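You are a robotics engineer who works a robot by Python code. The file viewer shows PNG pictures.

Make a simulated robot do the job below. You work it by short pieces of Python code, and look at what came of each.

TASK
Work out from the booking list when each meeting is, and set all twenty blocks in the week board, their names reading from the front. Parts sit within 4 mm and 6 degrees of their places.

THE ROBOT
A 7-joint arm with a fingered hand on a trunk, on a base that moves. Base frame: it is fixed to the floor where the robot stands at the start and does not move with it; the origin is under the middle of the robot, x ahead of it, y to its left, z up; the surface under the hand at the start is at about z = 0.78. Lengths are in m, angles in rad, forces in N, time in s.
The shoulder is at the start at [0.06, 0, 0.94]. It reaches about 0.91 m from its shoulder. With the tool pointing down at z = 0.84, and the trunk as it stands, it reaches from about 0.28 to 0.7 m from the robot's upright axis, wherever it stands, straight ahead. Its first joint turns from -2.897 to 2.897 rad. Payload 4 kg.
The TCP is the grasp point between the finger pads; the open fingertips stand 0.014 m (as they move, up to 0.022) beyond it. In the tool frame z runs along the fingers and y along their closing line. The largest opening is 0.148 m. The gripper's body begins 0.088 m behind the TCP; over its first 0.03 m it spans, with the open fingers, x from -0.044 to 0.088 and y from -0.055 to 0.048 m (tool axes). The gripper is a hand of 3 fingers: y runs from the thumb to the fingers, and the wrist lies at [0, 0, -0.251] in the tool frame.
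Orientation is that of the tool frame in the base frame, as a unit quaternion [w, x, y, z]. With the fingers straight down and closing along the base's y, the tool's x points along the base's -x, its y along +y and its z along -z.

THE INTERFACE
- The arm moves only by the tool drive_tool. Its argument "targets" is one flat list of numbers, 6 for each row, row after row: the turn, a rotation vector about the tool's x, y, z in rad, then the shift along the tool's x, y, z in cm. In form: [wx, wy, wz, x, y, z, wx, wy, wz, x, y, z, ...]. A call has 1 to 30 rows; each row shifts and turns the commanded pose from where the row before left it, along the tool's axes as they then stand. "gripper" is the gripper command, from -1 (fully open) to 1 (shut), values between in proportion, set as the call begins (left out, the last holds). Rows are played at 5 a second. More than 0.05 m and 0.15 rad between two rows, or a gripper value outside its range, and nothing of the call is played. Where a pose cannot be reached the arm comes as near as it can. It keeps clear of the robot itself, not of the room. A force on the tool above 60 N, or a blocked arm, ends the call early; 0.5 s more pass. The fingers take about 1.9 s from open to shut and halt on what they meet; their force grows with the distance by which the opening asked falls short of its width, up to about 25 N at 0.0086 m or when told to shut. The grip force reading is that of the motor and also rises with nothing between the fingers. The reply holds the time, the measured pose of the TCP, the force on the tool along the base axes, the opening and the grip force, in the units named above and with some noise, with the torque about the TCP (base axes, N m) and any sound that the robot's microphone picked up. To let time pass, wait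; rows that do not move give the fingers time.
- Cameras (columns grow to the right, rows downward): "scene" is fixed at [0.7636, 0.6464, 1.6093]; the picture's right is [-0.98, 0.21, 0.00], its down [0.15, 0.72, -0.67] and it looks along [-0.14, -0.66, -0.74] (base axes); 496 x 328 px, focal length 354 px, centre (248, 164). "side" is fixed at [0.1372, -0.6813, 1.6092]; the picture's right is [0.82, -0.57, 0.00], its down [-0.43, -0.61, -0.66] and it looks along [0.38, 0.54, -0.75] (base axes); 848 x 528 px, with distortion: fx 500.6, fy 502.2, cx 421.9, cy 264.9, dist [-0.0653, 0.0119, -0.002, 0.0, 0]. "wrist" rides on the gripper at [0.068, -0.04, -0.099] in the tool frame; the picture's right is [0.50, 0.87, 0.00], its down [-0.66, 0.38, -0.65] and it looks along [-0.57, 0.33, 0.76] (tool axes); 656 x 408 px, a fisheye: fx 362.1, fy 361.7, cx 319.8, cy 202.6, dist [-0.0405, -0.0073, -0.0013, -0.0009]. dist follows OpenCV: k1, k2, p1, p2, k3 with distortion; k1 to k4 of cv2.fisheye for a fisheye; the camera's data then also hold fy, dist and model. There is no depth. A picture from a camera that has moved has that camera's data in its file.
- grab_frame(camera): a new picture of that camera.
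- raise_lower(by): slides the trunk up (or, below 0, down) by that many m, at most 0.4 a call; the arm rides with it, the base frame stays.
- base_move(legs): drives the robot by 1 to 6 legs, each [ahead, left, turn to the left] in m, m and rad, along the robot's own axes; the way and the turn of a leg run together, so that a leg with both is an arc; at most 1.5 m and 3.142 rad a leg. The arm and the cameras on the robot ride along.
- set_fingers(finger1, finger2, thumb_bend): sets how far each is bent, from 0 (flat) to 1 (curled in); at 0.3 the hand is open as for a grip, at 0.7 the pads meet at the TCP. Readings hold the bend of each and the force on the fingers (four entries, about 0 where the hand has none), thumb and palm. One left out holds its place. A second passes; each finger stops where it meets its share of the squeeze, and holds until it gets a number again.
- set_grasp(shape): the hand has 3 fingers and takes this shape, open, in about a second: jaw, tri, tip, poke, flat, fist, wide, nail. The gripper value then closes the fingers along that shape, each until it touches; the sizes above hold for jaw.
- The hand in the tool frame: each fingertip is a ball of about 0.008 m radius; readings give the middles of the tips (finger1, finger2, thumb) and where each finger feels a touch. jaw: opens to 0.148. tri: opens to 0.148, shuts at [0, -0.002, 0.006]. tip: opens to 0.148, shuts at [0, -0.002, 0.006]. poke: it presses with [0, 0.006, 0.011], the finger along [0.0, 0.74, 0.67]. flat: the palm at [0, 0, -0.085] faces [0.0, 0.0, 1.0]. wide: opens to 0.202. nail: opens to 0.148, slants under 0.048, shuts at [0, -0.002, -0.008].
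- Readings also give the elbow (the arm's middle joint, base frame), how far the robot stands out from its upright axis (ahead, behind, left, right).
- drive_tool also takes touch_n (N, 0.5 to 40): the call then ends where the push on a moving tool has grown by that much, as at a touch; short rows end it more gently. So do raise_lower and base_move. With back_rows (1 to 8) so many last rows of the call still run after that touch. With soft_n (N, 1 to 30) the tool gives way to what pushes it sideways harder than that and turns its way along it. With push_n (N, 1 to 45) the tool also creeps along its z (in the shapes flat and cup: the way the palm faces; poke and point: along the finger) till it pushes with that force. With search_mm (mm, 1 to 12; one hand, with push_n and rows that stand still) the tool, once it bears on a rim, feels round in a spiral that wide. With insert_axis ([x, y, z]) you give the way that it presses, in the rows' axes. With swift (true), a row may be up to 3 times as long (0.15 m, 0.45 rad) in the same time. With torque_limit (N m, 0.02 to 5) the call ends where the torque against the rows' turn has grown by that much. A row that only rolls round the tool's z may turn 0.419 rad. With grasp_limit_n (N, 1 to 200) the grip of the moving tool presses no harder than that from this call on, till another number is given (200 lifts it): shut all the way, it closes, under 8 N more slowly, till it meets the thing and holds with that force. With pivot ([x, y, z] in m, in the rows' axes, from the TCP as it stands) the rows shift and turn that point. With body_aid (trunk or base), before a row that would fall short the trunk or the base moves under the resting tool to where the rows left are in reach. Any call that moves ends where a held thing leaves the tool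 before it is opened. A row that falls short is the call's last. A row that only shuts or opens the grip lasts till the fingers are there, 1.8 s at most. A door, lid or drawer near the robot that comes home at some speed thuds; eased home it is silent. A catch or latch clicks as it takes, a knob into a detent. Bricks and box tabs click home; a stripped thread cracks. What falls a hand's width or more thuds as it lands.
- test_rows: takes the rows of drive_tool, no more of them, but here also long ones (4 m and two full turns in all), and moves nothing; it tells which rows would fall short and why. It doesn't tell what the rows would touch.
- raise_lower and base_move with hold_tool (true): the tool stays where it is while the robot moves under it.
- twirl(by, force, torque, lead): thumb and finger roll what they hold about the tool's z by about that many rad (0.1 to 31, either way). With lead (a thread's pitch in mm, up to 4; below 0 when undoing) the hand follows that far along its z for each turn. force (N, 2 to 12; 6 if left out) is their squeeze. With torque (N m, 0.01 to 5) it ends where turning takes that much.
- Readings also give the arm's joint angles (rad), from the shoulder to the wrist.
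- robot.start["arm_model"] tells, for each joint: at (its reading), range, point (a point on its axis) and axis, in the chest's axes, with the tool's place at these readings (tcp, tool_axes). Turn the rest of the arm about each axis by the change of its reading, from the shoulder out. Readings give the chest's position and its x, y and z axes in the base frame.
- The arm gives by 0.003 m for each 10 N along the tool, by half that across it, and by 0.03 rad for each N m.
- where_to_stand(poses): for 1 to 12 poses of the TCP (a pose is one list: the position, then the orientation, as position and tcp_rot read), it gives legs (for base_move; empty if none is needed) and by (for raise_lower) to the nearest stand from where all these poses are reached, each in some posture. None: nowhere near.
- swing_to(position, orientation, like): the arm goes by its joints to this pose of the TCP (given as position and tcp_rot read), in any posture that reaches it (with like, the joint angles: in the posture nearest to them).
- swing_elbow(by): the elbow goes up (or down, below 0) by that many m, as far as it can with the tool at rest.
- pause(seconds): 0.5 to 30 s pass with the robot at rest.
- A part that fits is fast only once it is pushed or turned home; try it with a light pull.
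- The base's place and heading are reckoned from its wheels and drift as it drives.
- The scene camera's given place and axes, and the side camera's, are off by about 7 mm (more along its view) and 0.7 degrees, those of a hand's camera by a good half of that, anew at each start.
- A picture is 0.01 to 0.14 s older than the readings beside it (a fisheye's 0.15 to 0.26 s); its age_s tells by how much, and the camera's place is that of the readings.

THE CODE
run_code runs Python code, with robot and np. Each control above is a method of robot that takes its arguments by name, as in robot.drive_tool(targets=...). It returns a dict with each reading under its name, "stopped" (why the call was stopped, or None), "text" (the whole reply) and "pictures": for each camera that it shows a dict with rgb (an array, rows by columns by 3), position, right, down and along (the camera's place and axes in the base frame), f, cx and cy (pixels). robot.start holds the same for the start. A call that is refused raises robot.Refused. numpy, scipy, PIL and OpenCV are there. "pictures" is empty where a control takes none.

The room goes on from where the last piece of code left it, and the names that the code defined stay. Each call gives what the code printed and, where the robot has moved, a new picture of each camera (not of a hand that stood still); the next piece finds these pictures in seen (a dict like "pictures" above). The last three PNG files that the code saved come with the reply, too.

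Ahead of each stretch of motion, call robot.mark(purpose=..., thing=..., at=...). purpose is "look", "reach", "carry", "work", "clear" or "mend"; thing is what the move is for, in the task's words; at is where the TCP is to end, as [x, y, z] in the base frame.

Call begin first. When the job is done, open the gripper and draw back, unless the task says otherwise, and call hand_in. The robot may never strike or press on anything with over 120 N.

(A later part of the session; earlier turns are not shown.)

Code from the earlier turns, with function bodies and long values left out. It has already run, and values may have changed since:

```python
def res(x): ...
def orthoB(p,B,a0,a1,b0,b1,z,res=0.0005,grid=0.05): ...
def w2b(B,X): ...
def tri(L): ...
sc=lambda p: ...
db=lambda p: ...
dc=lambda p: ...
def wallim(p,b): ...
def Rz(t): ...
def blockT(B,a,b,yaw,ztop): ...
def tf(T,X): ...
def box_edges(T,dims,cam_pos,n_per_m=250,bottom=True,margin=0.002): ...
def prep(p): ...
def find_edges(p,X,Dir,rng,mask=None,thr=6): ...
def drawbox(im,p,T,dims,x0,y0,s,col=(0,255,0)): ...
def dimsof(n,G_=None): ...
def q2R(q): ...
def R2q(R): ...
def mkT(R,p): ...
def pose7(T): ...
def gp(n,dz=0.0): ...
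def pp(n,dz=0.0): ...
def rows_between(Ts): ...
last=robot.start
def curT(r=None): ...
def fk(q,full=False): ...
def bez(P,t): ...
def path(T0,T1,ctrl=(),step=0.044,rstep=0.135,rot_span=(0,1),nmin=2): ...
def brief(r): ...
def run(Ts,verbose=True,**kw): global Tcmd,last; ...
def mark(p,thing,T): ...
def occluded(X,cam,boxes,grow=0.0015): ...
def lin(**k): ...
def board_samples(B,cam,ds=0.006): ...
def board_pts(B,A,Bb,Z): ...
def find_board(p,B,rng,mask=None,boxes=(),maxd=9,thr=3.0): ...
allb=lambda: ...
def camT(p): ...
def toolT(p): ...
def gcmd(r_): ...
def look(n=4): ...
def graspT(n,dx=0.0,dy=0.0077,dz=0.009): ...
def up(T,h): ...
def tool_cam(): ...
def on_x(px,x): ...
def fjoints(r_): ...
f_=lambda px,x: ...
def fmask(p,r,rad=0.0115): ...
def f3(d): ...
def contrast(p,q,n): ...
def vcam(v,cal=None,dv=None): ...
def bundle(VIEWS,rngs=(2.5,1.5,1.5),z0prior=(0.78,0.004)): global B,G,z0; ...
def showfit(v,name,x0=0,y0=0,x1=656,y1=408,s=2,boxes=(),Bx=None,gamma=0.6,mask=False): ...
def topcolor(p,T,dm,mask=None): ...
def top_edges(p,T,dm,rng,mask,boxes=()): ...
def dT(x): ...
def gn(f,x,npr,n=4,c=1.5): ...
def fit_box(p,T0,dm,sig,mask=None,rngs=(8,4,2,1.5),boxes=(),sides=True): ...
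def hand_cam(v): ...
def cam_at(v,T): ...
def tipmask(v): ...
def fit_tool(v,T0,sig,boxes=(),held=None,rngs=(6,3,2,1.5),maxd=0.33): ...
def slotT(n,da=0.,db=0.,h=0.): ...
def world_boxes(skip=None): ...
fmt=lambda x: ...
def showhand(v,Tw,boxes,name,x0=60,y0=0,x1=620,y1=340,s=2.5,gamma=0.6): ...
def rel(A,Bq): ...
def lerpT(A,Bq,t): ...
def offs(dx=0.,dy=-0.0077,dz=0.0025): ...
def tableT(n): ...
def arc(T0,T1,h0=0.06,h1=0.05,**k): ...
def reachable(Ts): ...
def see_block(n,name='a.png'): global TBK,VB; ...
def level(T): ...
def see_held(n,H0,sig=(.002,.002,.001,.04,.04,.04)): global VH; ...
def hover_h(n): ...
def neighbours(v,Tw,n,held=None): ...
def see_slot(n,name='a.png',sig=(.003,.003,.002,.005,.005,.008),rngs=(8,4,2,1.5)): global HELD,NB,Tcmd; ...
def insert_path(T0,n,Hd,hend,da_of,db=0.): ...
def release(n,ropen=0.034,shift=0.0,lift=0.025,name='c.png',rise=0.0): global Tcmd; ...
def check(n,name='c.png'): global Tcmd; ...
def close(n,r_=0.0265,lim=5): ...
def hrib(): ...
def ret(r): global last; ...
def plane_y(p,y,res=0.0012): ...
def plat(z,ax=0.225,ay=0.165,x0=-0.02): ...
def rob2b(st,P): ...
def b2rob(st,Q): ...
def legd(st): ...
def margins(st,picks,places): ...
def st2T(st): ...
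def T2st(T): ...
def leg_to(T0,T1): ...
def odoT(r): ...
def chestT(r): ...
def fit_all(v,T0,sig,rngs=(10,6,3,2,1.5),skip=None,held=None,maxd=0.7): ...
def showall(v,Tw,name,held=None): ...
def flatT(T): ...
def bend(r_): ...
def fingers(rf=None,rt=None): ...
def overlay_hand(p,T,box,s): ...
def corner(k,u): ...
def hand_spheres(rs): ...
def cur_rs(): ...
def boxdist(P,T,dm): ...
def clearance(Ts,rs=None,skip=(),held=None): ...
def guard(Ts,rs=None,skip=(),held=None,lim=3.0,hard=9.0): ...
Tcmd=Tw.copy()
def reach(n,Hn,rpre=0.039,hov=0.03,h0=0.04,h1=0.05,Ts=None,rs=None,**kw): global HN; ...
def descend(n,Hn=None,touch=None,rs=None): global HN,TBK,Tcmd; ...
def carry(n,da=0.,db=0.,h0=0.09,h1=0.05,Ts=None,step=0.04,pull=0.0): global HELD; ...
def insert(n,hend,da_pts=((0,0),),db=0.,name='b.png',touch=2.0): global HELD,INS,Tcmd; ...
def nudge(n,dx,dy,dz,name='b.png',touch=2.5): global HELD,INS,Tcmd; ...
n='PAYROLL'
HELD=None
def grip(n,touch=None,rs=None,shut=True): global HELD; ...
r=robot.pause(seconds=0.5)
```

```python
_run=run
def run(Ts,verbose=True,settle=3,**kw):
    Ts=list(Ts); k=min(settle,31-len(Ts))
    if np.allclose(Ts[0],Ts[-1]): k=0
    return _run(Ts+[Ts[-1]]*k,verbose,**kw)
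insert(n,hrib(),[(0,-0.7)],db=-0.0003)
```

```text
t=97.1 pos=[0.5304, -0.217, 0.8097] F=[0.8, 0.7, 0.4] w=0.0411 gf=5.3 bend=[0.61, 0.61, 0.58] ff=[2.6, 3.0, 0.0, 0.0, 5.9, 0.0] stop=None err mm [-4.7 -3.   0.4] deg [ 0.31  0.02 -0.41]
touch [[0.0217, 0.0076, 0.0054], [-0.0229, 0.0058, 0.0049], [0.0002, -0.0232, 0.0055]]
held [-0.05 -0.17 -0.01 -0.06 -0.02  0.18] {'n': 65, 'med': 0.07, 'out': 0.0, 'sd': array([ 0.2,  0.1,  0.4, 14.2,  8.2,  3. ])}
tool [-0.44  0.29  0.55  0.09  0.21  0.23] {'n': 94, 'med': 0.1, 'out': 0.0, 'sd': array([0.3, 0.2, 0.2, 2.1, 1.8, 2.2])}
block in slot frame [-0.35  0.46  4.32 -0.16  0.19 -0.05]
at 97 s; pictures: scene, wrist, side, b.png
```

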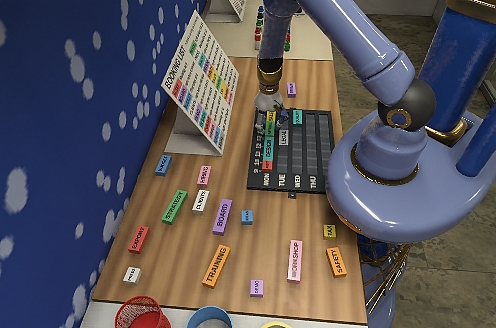

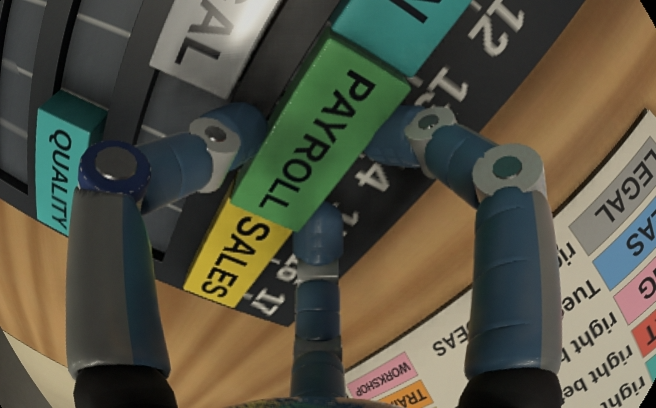

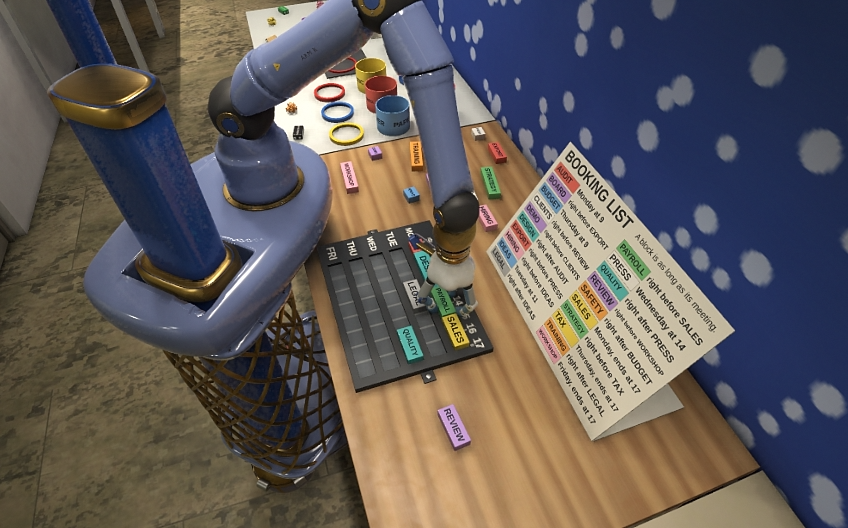

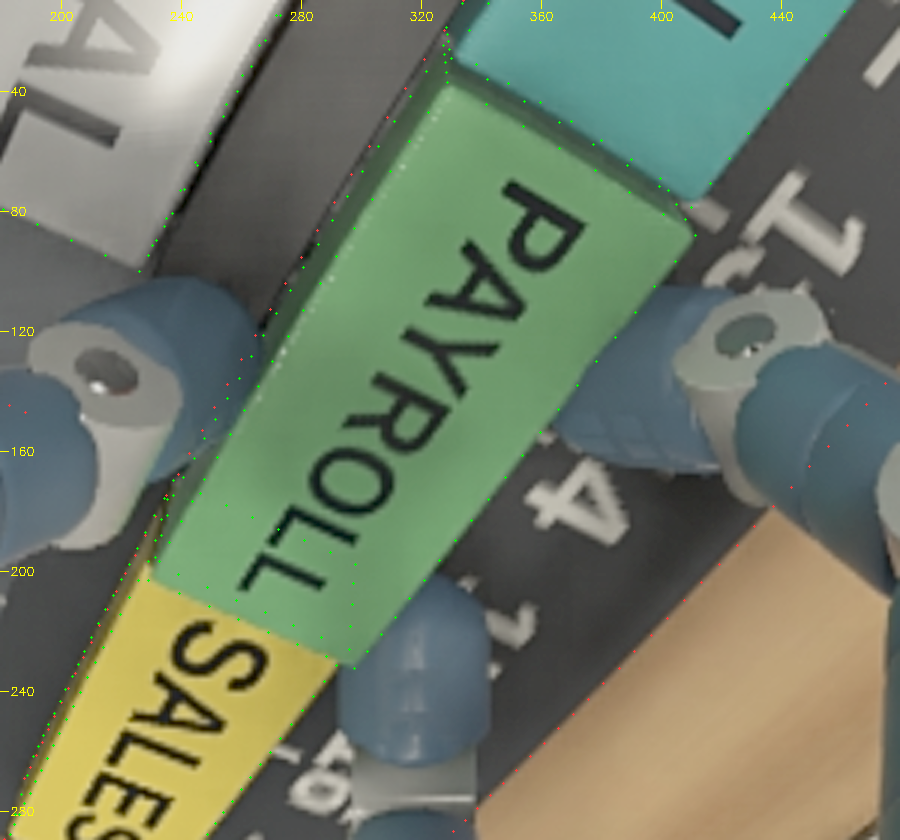

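```python
release(n,0.0325)
n='TRAINING'; HELD=None; reach(n,offs(dx=-0.024,dz=0.002),rpre=0.038);
```

```text
t=99.5 pos=[0.5304, -0.2166, 0.8336] F=[-0.3, 0.3, -0.2] w=0.0481 gf=0.0 bend=[0.57, 0.57, 0.57] ff=[0.1, 0.1, 0.1, 0.0, 0.0, 0.0] stop=None err mm [-4.9 -2.1 -0.1] deg [ 0.09 -0.02 -0.18]
tool [ 0.52  0.24  0.94  0.   -0.01  0.01] {'n': 130, 'med': 0.13, 'out': 0.0, 'sd': array([0.4, 0.2, 0.2, 1.9, 2. , 2.1])}
PLACED PAYROLL [-0.03 -0.13 -0.15 -0.38  0.41  0.35] {'n': 82, 'med': 0.09, 'out': 0.0, 'sd': array([ 0.2,  0.1,  0.6, 20.9, 10.8,  3.7])}
  if flat [-0.08 -0.15 -0.13 -0.    0.04  0.24] 0.14 0.0
  neighbour SALES [-0.05 -0.33  0.2   0.01 -0.04 -0.22] was [-0.38 -0.26] n 83 sd [0.4 0.1]
  neighbour DESIGN [-1.28  0.21  0.01 -0.   -0.01 -0.05] was [-1.02  0.16] n 30 sd [0.1 0.3]
at grasp [-0.3365 -0.1048  0.8005] {'TRAINING': 2.9, 'wall': 217.1}
clearance {'LEGAL': 16.5, 'SALES': 18.9, 'PAYROLL': 19.0, 'TRAINING': 19.6, 'DESIGN': 20.8, 'board': 26.1, 'wall': 217.1}
t=103.2 pos=[0.786, 0.2533, 0.8339] F=[0.1, 0.0, 0.5] w=0.0596 gf=0.1 bend=[0.54, 0.54, 0.54] ff=[0.0, 0.0, 0.0, 0.0, 0.1, 0.1] stop=None err mm [-5.1 -3.6  3.4] deg [-0.21  0.14  0.02]
seen TRAINING [-0.09  1.02 -2.08 -0.18 -0.04 -0.48] {'n': 176, 'med': 0.09, 'out': 0.0, 'sd': array([0.2, 0.1, 0.3, 4.2, 3.5, 1.7])}
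at 103 s; pictures: scene, wrist, side, c.png, a.png
```

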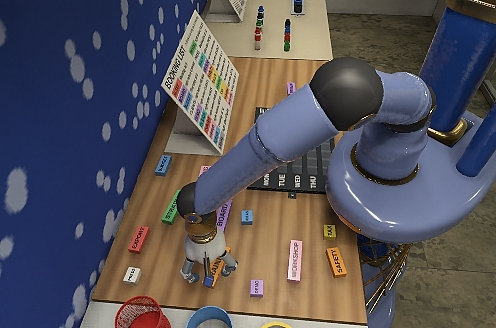

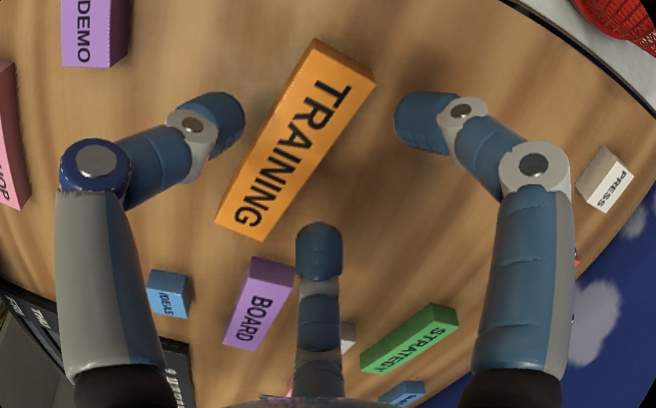

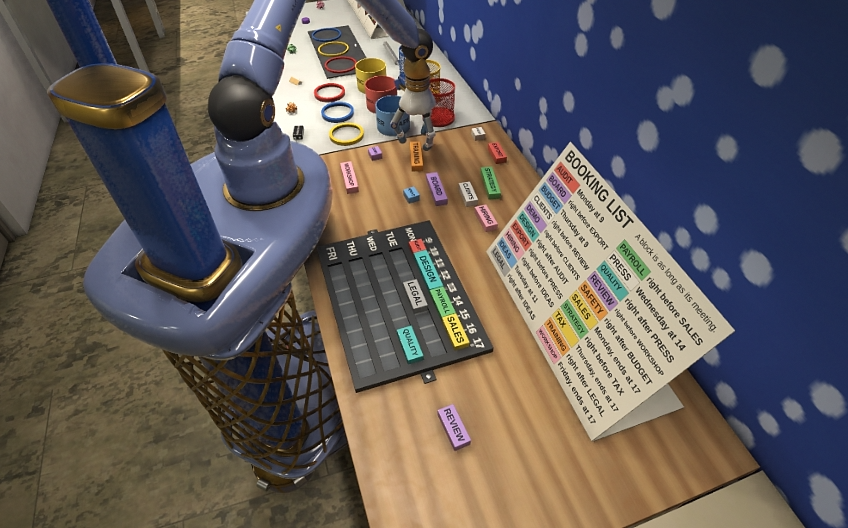

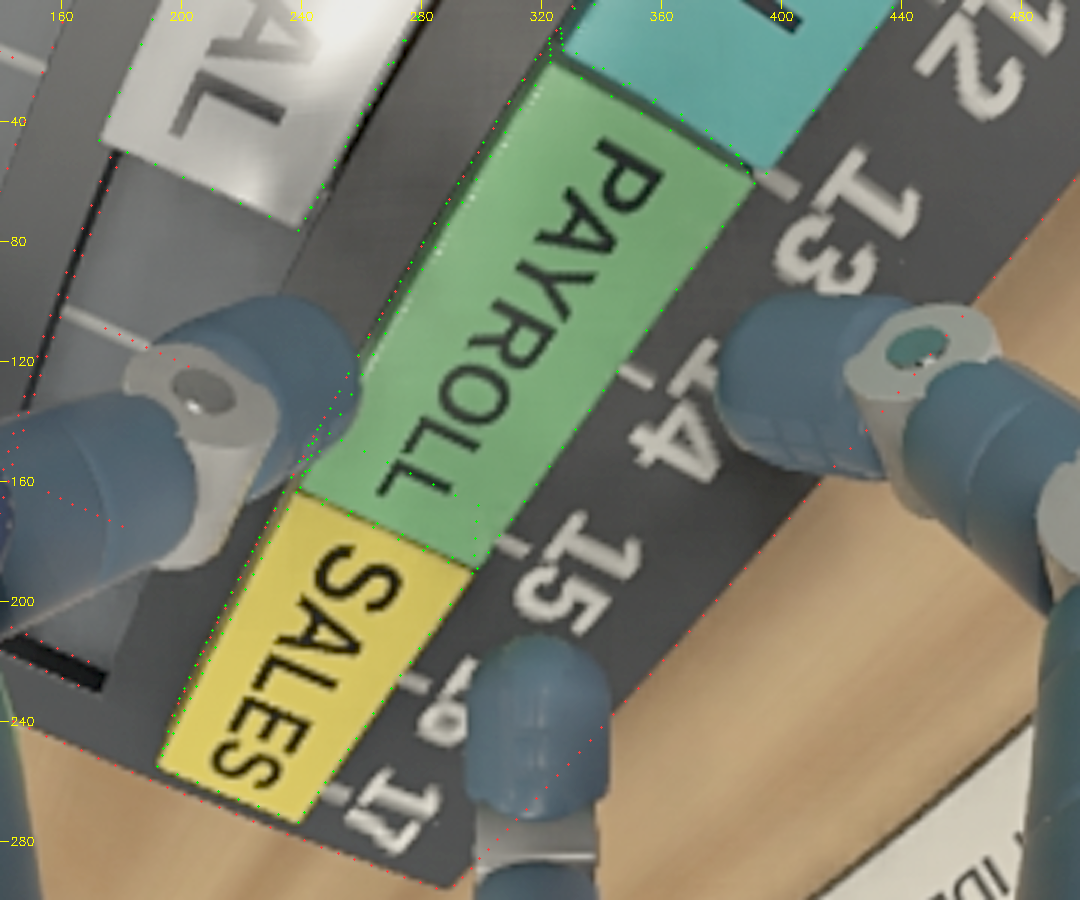

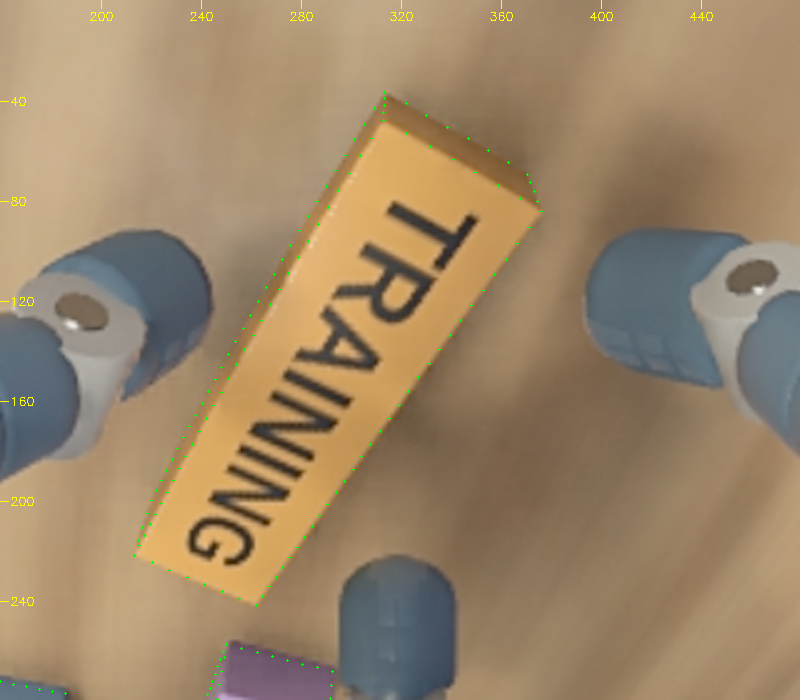

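```python
grip(n); carry(n,da=-0.0003,step=0.035)
```

```text
clearance {'wall': 216.6}
t=104.7 pos=[0.7869, 0.2535, 0.8007] F=[-0.1, -0.5, -0.4] w=0.0596 gf=0.0 bend=[0.54, 0.54, 0.54] ff=[0.1, 0.0, 0.0, 0.1, 0.0, 0.0] stop=None err mm [-4.3 -3.2  0.2] deg [-0.    0.   -0.07]
before closing [ 0.24  0.56  0.76 -0.21 -0.18 -0.  ] {'n': 151, 'med': 0.1, 'out': 0.0, 'sd': array([0.1, 0.1, 0.2, 4.5, 3.2, 1.7])}
t=106.0 pos=[0.7869, 0.2536, 0.801] F=[-0.2, 0.2, 0.9] w=0.0397 gf=4.4 bend=[0.62, 0.61, 0.59] ff=[2.0, 2.2, 0.1, 0.1, 4.5, 0.0] stop=None err mm [-4.3 -3.1  0.5] deg [-0.    0.   -0.07]
tips [[0.0202, 0.0132, 0.0051], [-0.0205, 0.0129, 0.005], [-0.0002, -0.0294, 0.0063]] touch [[0.0204, 0.0068, 0.0054], [-0.0218, 0.007, 0.0047], [0.0001, -0.0235, 0.0063]]
held [-0.2  -0.73  0.58 -0.33 -0.27  0.09] {'n': 122, 'med': 0.12, 'out': 0.0, 'sd': array([0.2, 0.1, 0.3, 7.7, 4.5, 1.8])} z 0.0014
clearance {'LEGAL': 6.4, 'SALES': 13.8, 'PAYROLL': 14.1, 'QUALITY': 14.8, 'BOARD': 16.1, 'board': 17.7, 'DESIGN': 27.2, 'wall': 220.1}
t=110.9 pos=[0.4786, -0.2235, 0.8308] F=[0.0, 0.5, -0.9] w=0.0395 gf=5.1 bend=[0.61, 0.61, 0.59] ff=[2.5, 2.7, 0.1, 0.0, 5.2, 0.0] stop=None err mm [-5.5 -1.2 -1.5] deg [-0.09 -0.07 -0.2 ]
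tips [[0.0226, 0.0121, 0.0048], [-0.0211, 0.0125, 0.0052], [-0.0002, -0.0294, 0.0063]] touch [[0.0223, 0.0058, 0.0049], [-0.0213, 0.0066, 0.0052], [-0.0004, -0.023, 0.0062]] [1.421, 0.737, -0.358, 2.093, 0.632, 0.414, -1.442] [0.2789, 0.107, 1.1382]
held [-0.43 -0.25 -0.26  1.12 -0.05  0.68] {'n': 112, 'med': 0.13, 'out': 0.0, 'sd': array([0.2, 0.1, 0.4, 7.6, 8.3, 2.3])} z 0.0017
tool [ 0.88 -0.17  1.9  -0.18 -0.12  0.18] {'n': 141, 'med': 0.08, 'out': 0.0, 'sd': array([0.3, 0.2, 0.1, 1.7, 2.2, 1.9])}
block in slot frame [-1.64 -0.49 22.87  0.97 -0.44  0.59]
  neighbour LEGAL [-0.52 -0.32  0.14 -0.23 -0.08 -0.03] was [-0.52 -0.46] n 30 sd [1.  0.1]
at 111 s; pictures: scene, wrist, side, a.png
```

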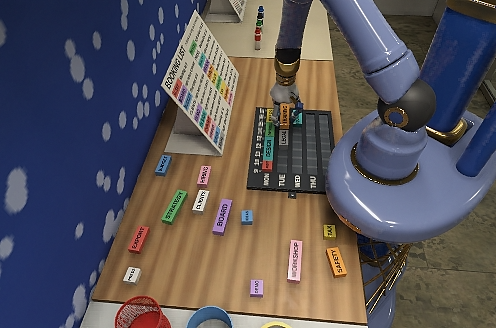

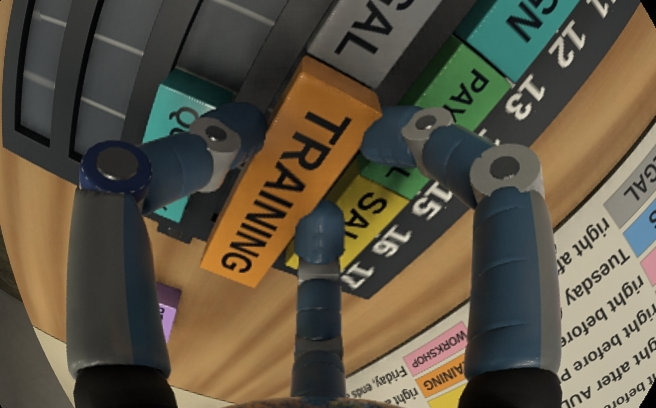

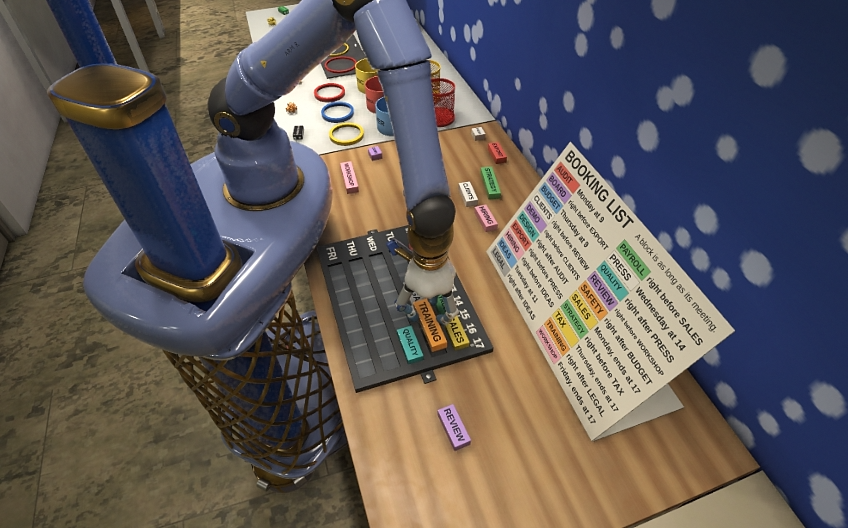

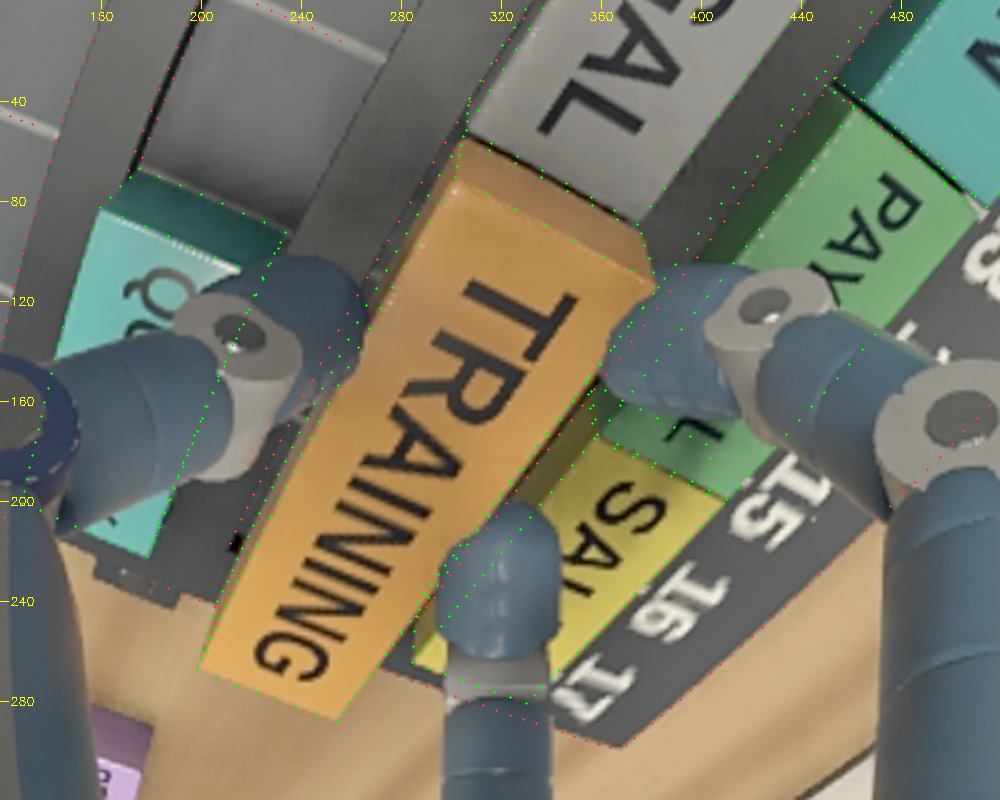

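```python
insert(n,hrib()+0.0005,[(16,0.4),(10,-0.6)],db=-0.0001)
```

```text
t=113.5 pos=[0.4789, -0.2263, 0.8116] F=[-0.2, -0.3, 0.5] w=0.0401 gf=5.5 bend=[0.62, 0.61, 0.58] ff=[2.3, 2.7, 0.0, 0.0, 5.5, 0.0] stop=None err mm [-5.7 -3.5  1.7] deg [-0.09  0.09  0.07]
touch [[0.021, 0.0055, 0.0052], [-0.0213, 0.007, 0.0053], [0.0004, -0.0229, 0.0061]]
held [-0.02 -0.34  0.42 -0.35  0.58 -0.22] {'n': 89, 'med': 0.09, 'out': 0.0, 'sd': array([ 0.3,  0.1,  0.5, 18. ,  8.7,  2.4])}
tool [-1.15  0.39 -0.46  0.08 -0.06 -0.08] {'n': 124, 'med': 0.08, 'out': 0.0, 'sd': array([0.2, 0.1, 0.1, 1.4, 1.7, 1.7])}
block in slot frame [ 0.55  0.17  3.27 -0.43  0.52 -0.13]
at 114 s; pictures: scene, wrist, side, b.png
```

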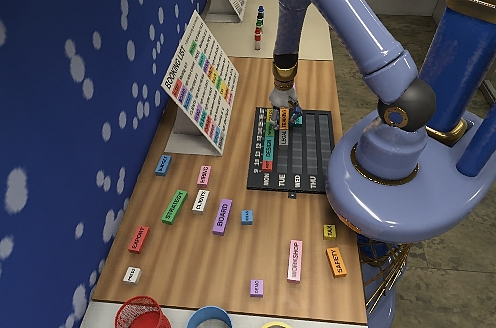

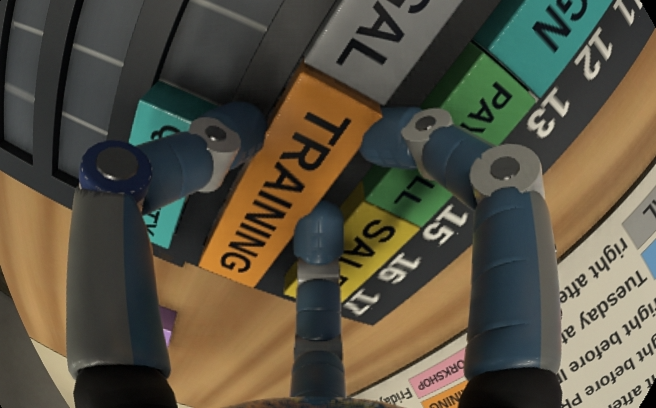

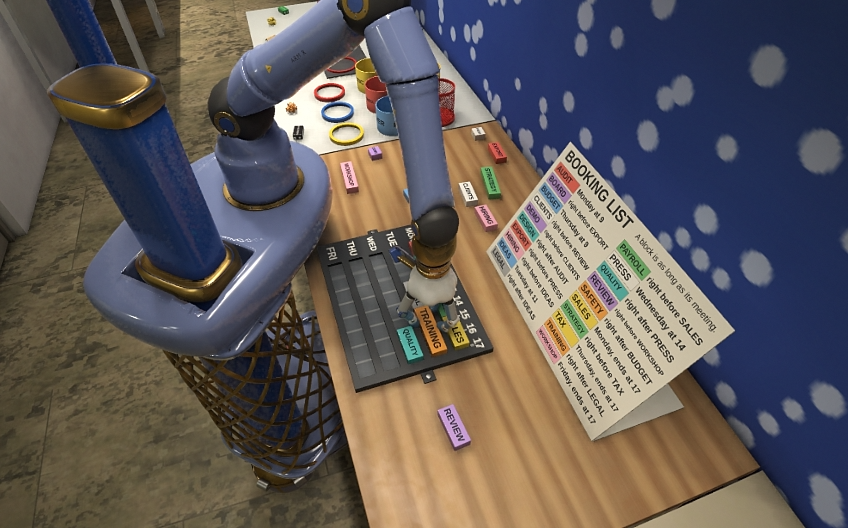

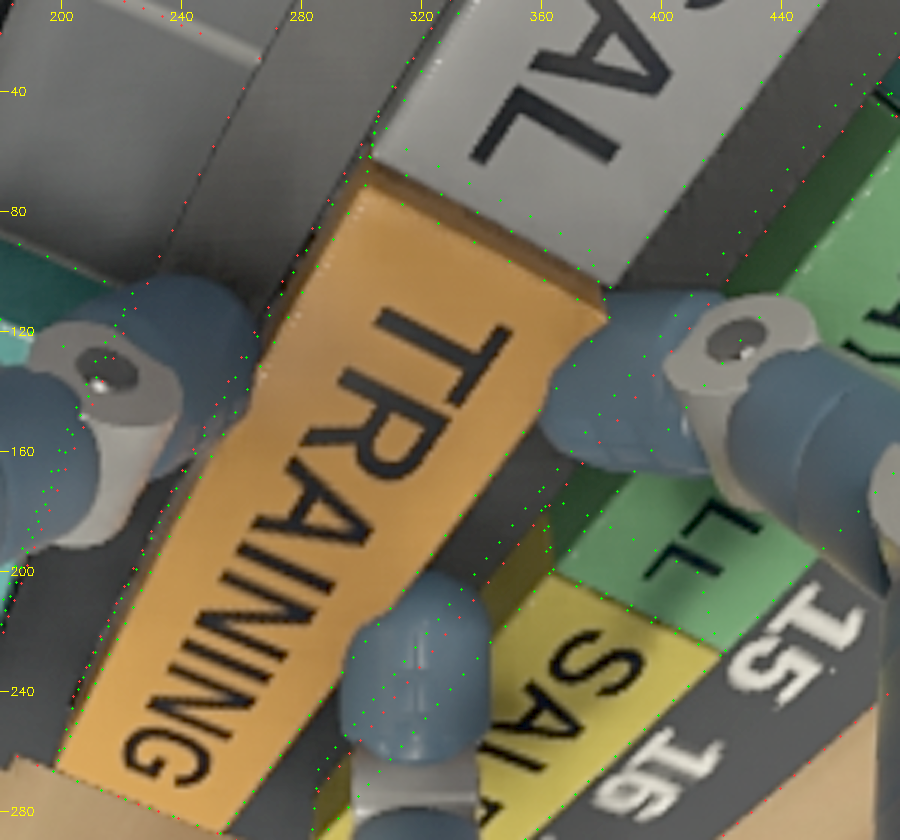

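```python
release(n,0.032,shift=0.0005,rise=0.001)
```

```text
t=115.2 pos=[0.4788, -0.2266, 0.8359] F=[0.5, 0.5, -0.6] w=0.0469 gf=0.0 bend=[0.57, 0.57, 0.57] ff=[0.0, 0.1, 0.0, 0.1, 0.0, 0.1] stop=None err mm [-5.4 -2.7 -0.5] deg [-0.05 -0.01 -0.02]
tool [-0.73  0.42  0.33 -0.   -0.07 -0.01] {'n': 163, 'med': 0.09, 'out': 0.0, 'sd': array([0.3, 0.2, 0.1, 1.5, 1.8, 1.6])}
PLACED TRAINING [ 0.62 -0.25  0.13 -0.18 -0.2  -0.08] {'n': 116, 'med': 0.09, 'out': 0.0, 'sd': array([ 0.3,  0.1,  0.6, 18.9,  6.7,  1.9])}
  if flat [ 0.65 -0.25  0.09 -0.   -0.05 -0.05] 0.1 0.0
  neighbour LEGAL [-0.72 -0.25  0.07 -0.24 -0.07  0.04] was [-0.52 -0.46] n 40 sd [0.1 0.2]
at 115 s; pictures: scene, wrist, side, c.png
```

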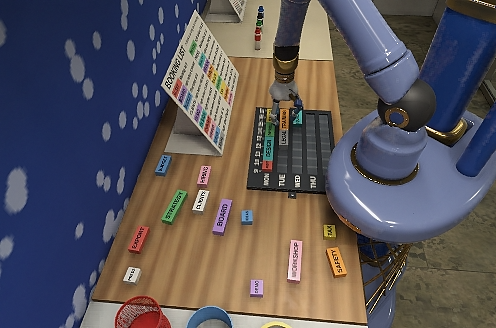

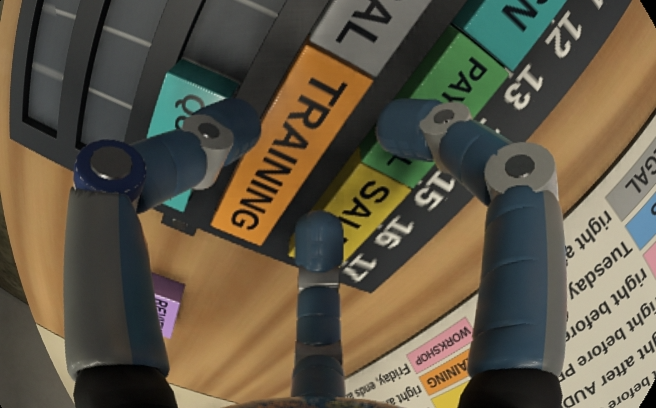

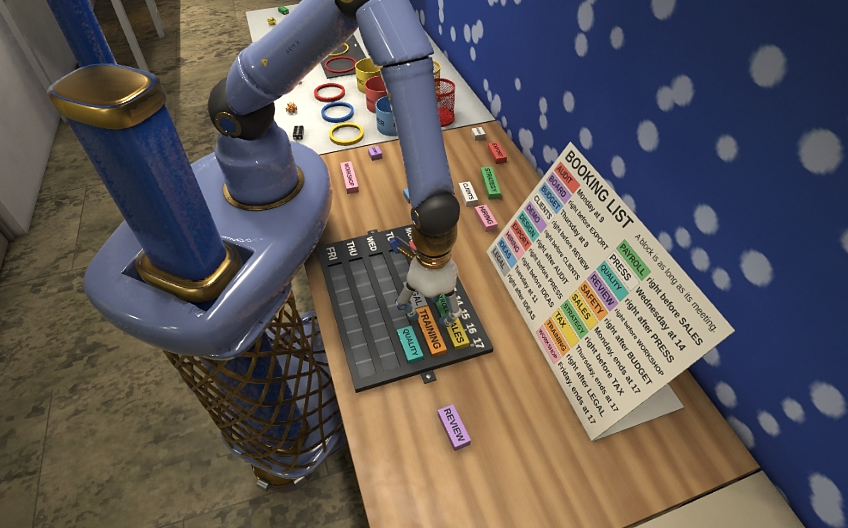

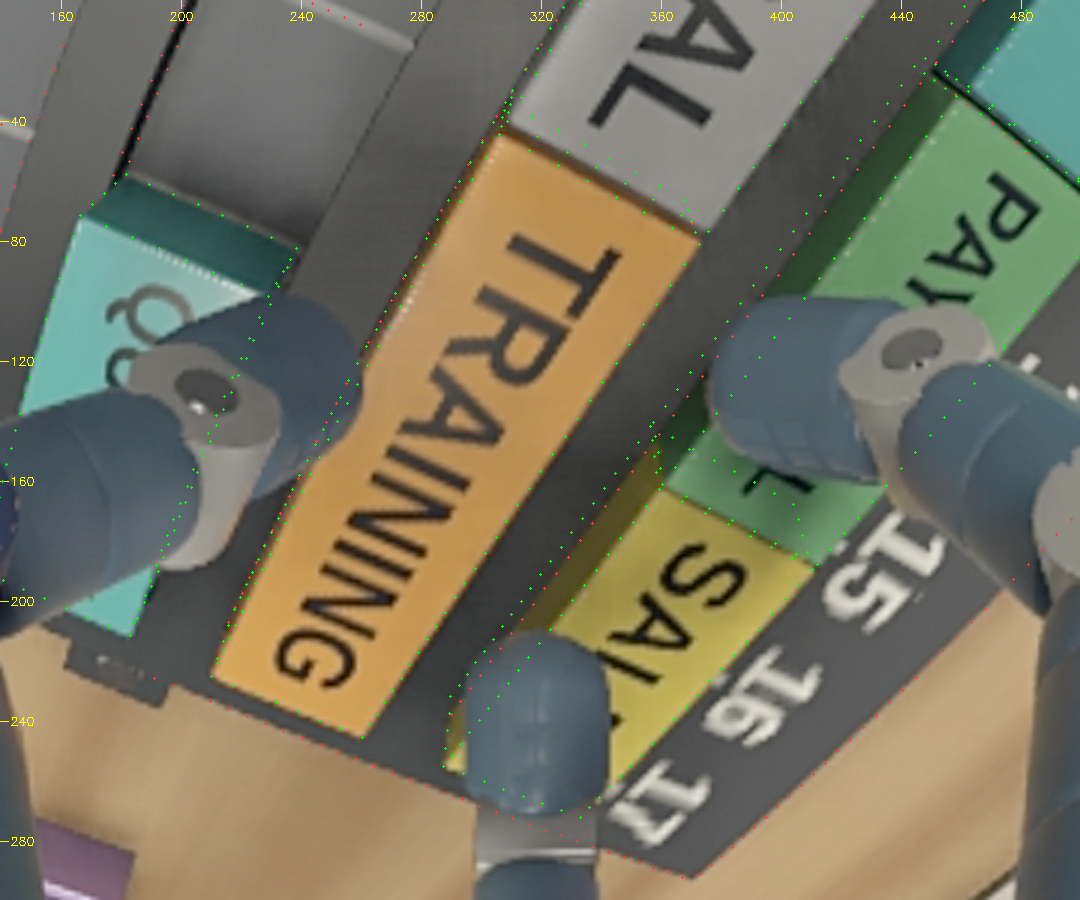

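```python
n='IDEAS'; HELD=None; HNb=offs(dy=-0.0172,dz=0.002); RSb=[0.015,0.015,0.043]
Tg=tableT(n)@np.linalg.inv(HNb); print(clearance([Tg,Tg],RSb))
mark('reach',n+' block',Tg)
fingers(0.015,0.043)
reach(n,HNb,rpre=None,rs=RSb); print(last['fingertips'])
```

```text
{'IDEAS': 0.9, 'BOARD': 8.4, 'wall': 284.8}
t=116.5 pos=[0.4789, -0.2265, 0.8359] F=[-0.2, -0.4, 0.1] w=0.0447 gf=0.1 bend=[0.6, 0.6, 0.51] ff=[0.1, 0.1, 0.0, 0.1, 0.1, 0.0] stop=None [0.2777, 0.1087, 0.544] [0.2789, 0.107, 1.1382] [0.261, 0.33, 0.321, 0.452] [1.391, 0.738, -0.393, 2.07, 0.6, 0.459, -1.396]
tips [[0.0213, 0.0122, 0.0084], [-0.0222, 0.0136, 0.0077], [-0.0005, -0.0431, 0.0055]] touch None
at grasp [-0.1683 -0.0472  0.8005] {'IDEAS': 0.9, 'BOARD': 8.4, 'wall': 284.8}
clearance {'IDEAS': 18.8, 'TRAINING': 18.9, 'QUALITY': 20.3, 'SALES': 21.8, 'PAYROLL': 22.1, 'LEGAL': 24.2, 'BOARD': 26.8, 'wall': 284.8}
t=119.6 pos=[0.682, 0.1123, 0.8341] F=[-0.6, -1.2, -0.7] w=0.0382 gf=0.1 bend=[0.66, 0.66, 0.51] ff=[0.0, 0.0, 0.0, 0.0, 0.0, 0.0] stop=None err mm [-6.   0.2  3.6] deg [ 0.4  -0.12 -0.16]
seen IDEAS [ 2.61  2.16 -2.81 -0.06  0.03  0.2 ] {'n': 69, 'med': 0.24, 'out': 0.0, 'sd': array([0.2, 0.1, 0.5, 4.9, 4.6, 7.2])}
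[[0.0143, 0.0088, 0.0063], [-0.0145, 0.0077, 0.0062], [-0.0005, -0.0431, 0.0055]]
at 120 s; pictures: scene, wrist, side, a.png
```

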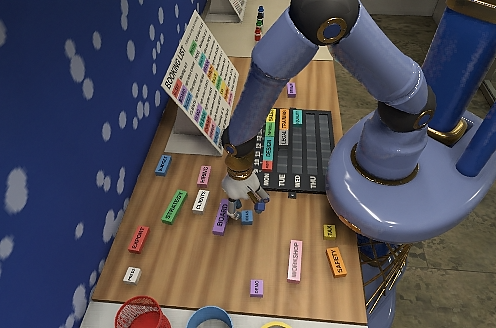

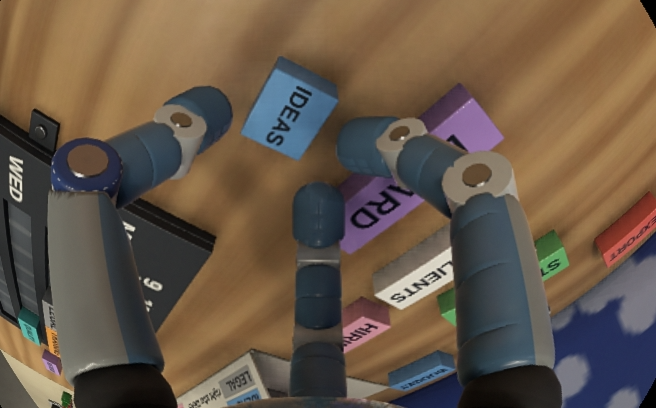

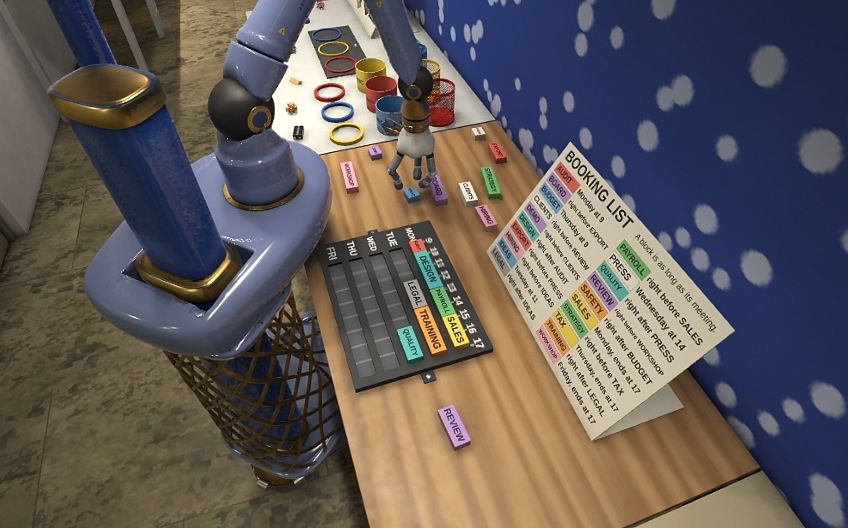

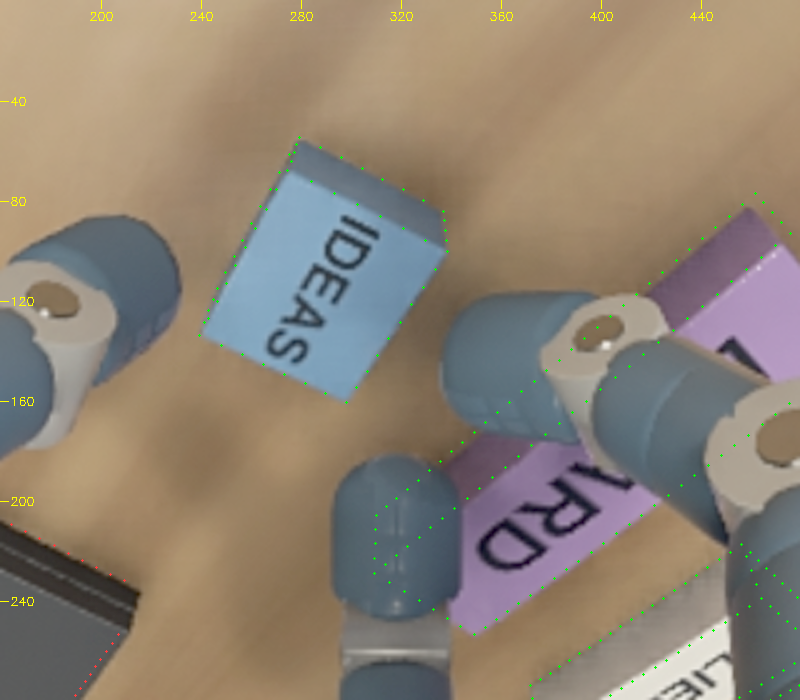

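```python
def see_block(n,name='a.png'):
    global VB,TBK
    VB=look(); p=cam_at(VB,Tcmd); T0=tableT(n); T0[2,3]-=0.0015
    TBK,x,info=fit_box(p,T0,dimsof(n),[.005,.005,.002,.005,.005,.05],fmask(VB['p'],VB['r'],0.0105),rngs=(12,6,3,2,1.5),boxes=world_boxes(n))
    print('seen',n,fmt(x),info)
    showhand(VB,Tcmd,world_boxes(n)+[(TBK,dimsof(n))],name,160,0,480,280,2.5); return x,info
see_block(n)
grip(n,shut=False)
r=fingers(rt=0.031)
HELD=see_held(n,offs(dy=-0.0145,dz=0.002))
showhand(VH,Tcmd,[(Tcmd@HELD,dimsof(n))],'a.png',160,40,440,280,3.5)
```

```text
seen IDEAS [ 2.95  2.3  -2.08 -0.02 -0.06  0.27] {'n': 69, 'med': 0.1, 'out': 0.0, 'sd': array([0.2, 0.1, 0.5, 4.9, 4.5, 6.9])}
clearance {'BOARD': 7.6, 'wall': 284.8}
t=121.1 pos=[0.6831, 0.1071, 0.7994] F=[-0.1, 0.3, -0.1] w=0.0382 gf=0.2 bend=[0.66, 0.66, 0.51] ff=[0.1, 0.1, 0.0, 0.0, 0.0, 0.0] stop=None err mm [-5.  -5.  -1.1] deg [ 0.31 -0.19  0.06]
before closing [-1.67 -0.07  1.09 -0.01 -0.22 -0.28] {'n': 61, 'med': 0.1, 'out': 0.0, 'sd': array([0.2, 0.1, 0.4, 5.7, 4.9, 6.1])}
t=122.4 pos=[0.683, 0.1071, 0.7998] F=[-0.5, -0.5, 1.5] w=0.0298 gf=3.8 bend=[0.65, 0.65, 0.57] ff=[1.9, 1.8, 0.1, 0.0, 3.9, 0.0] stop=None [0.2777, 0.1087, 0.544] [0.2789, 0.1072, 1.1379] [0.405, 0.33, 0.322, 0.314] [0.415, 0.766, -0.243, 2.197, 0.749, 0.258, -0.595]
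tips [[0.0138, 0.0101, 0.0067], [-0.0127, 0.009, 0.0063], [0.0002, -0.0334, 0.0073]] touch [[0.0141, 0.0024, 0.0069], [-0.0129, 0.0021, 0.007], [0.0001, -0.0282, 0.0074]]
held [-1.49  1.29  0.59 -0.84 -0.79  0.31] {'n': 49, 'med': 0.11, 'out': 0.0, 'sd': array([ 0.3,  0.1,  0.5, 13.6,  9. ,  8.4])} z 0.0014
at 122 s; pictures: scene, wrist, side, a.png
```

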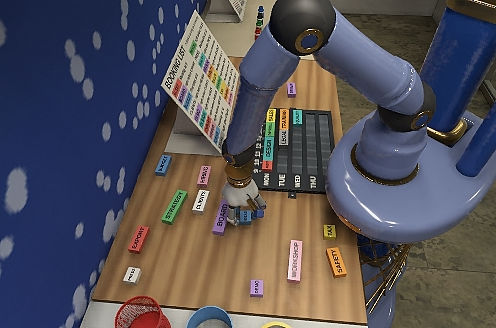

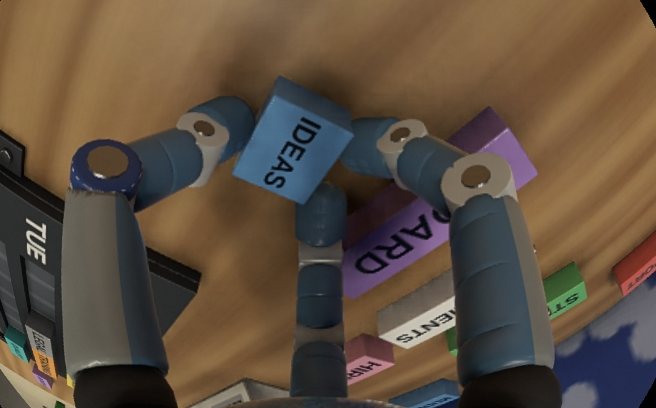

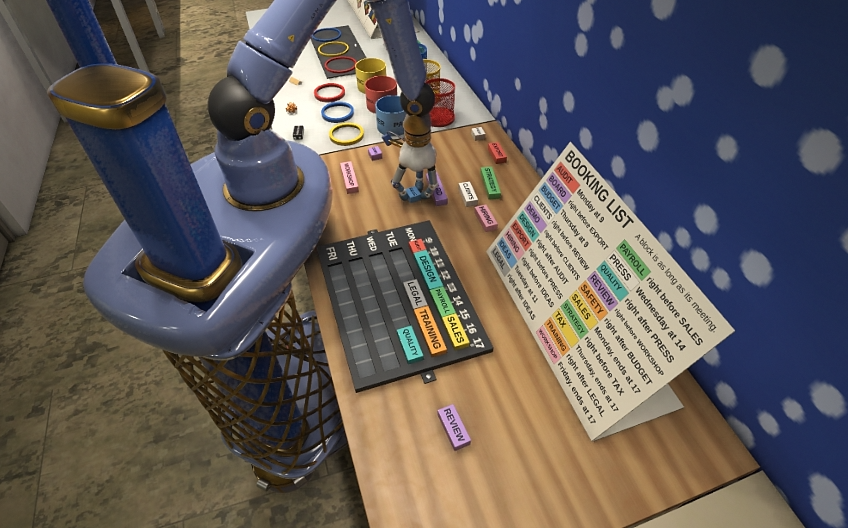

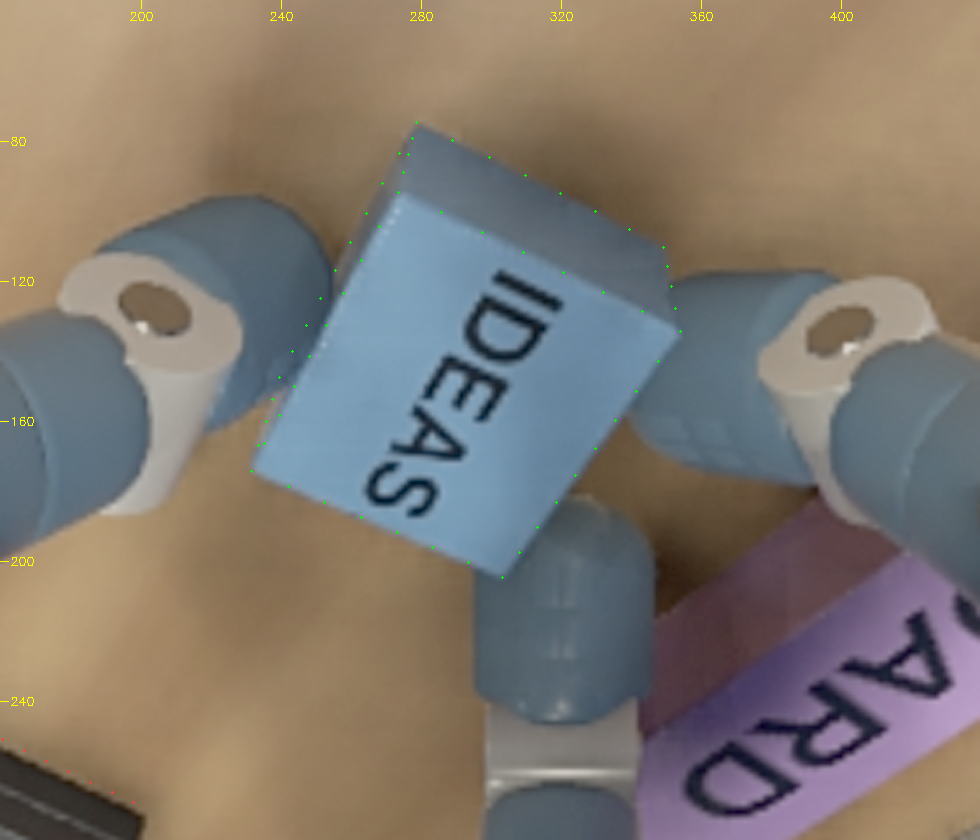

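```python
carry(n,da=-0.0018)
```

```text
held [-0.09 -0.02  0.16 -0.11  0.07 -0.03] {'n': 49, 'med': 0.11, 'out': 0.0, 'sd': array([ 0.3,  0.1,  0.5, 13.6,  8.9,  8.4])} z 0.0013
clearance {'LEGAL': 6.9, 'BOARD': 10.7, 'DESIGN': 13.5, 'board': 17.6, 'wall': 284.9}
t=125.3 pos=[0.5198, -0.1118, 0.83] F=[0.1, 0.2, -0.4] w=0.0293 gf=4.6 bend=[0.65, 0.66, 0.57] ff=[2.2, 2.1, 0.0, 0.1, 4.5, 0.0] stop=None err mm [-3.  -3.2 -2.1] deg [ 0.37 -0.3  -0.14]
tips [[0.0143, 0.0079, 0.0069], [-0.0123, 0.0078, 0.0075], [0.0002, -0.0334, 0.0073]] touch [[0.0138, 0.0017, 0.007], [-0.013, 0.0024, 0.0073], [0.0, -0.0278, 0.0066]] [1.258, 0.623, -0.236, 2.36, 0.698, 0.225, -1.302] [0.2789, 0.107, 1.1373]
held [-0.13 -0.06 -0.2   0.68 -0.44  0.49] {'n': 43, 'med': 0.16, 'out': 0.0, 'sd': array([ 0.3,  0.1,  0.5, 18.2,  9.5,  8.6])} z 0.0015
tool [-1.54  1.6   2.04 -0.17  0.41 -0.13] {'n': 240, 'med': 0.11, 'out': 0.0, 'sd': array([0.2, 0.1, 0.1, 1.3, 1.4, 1. ])}
block in slot frame [-0.37  1.53 22.73 -0.1  -0.74  0.91]
  neighbour LEGAL [-0.6  -0.62  0.16 -0.23 -0.08  0.2 ] was [-0.72 -0.25] n 65 sd [0.4 0.1]
at 125 s; pictures: scene, wrist, side, a.png
```

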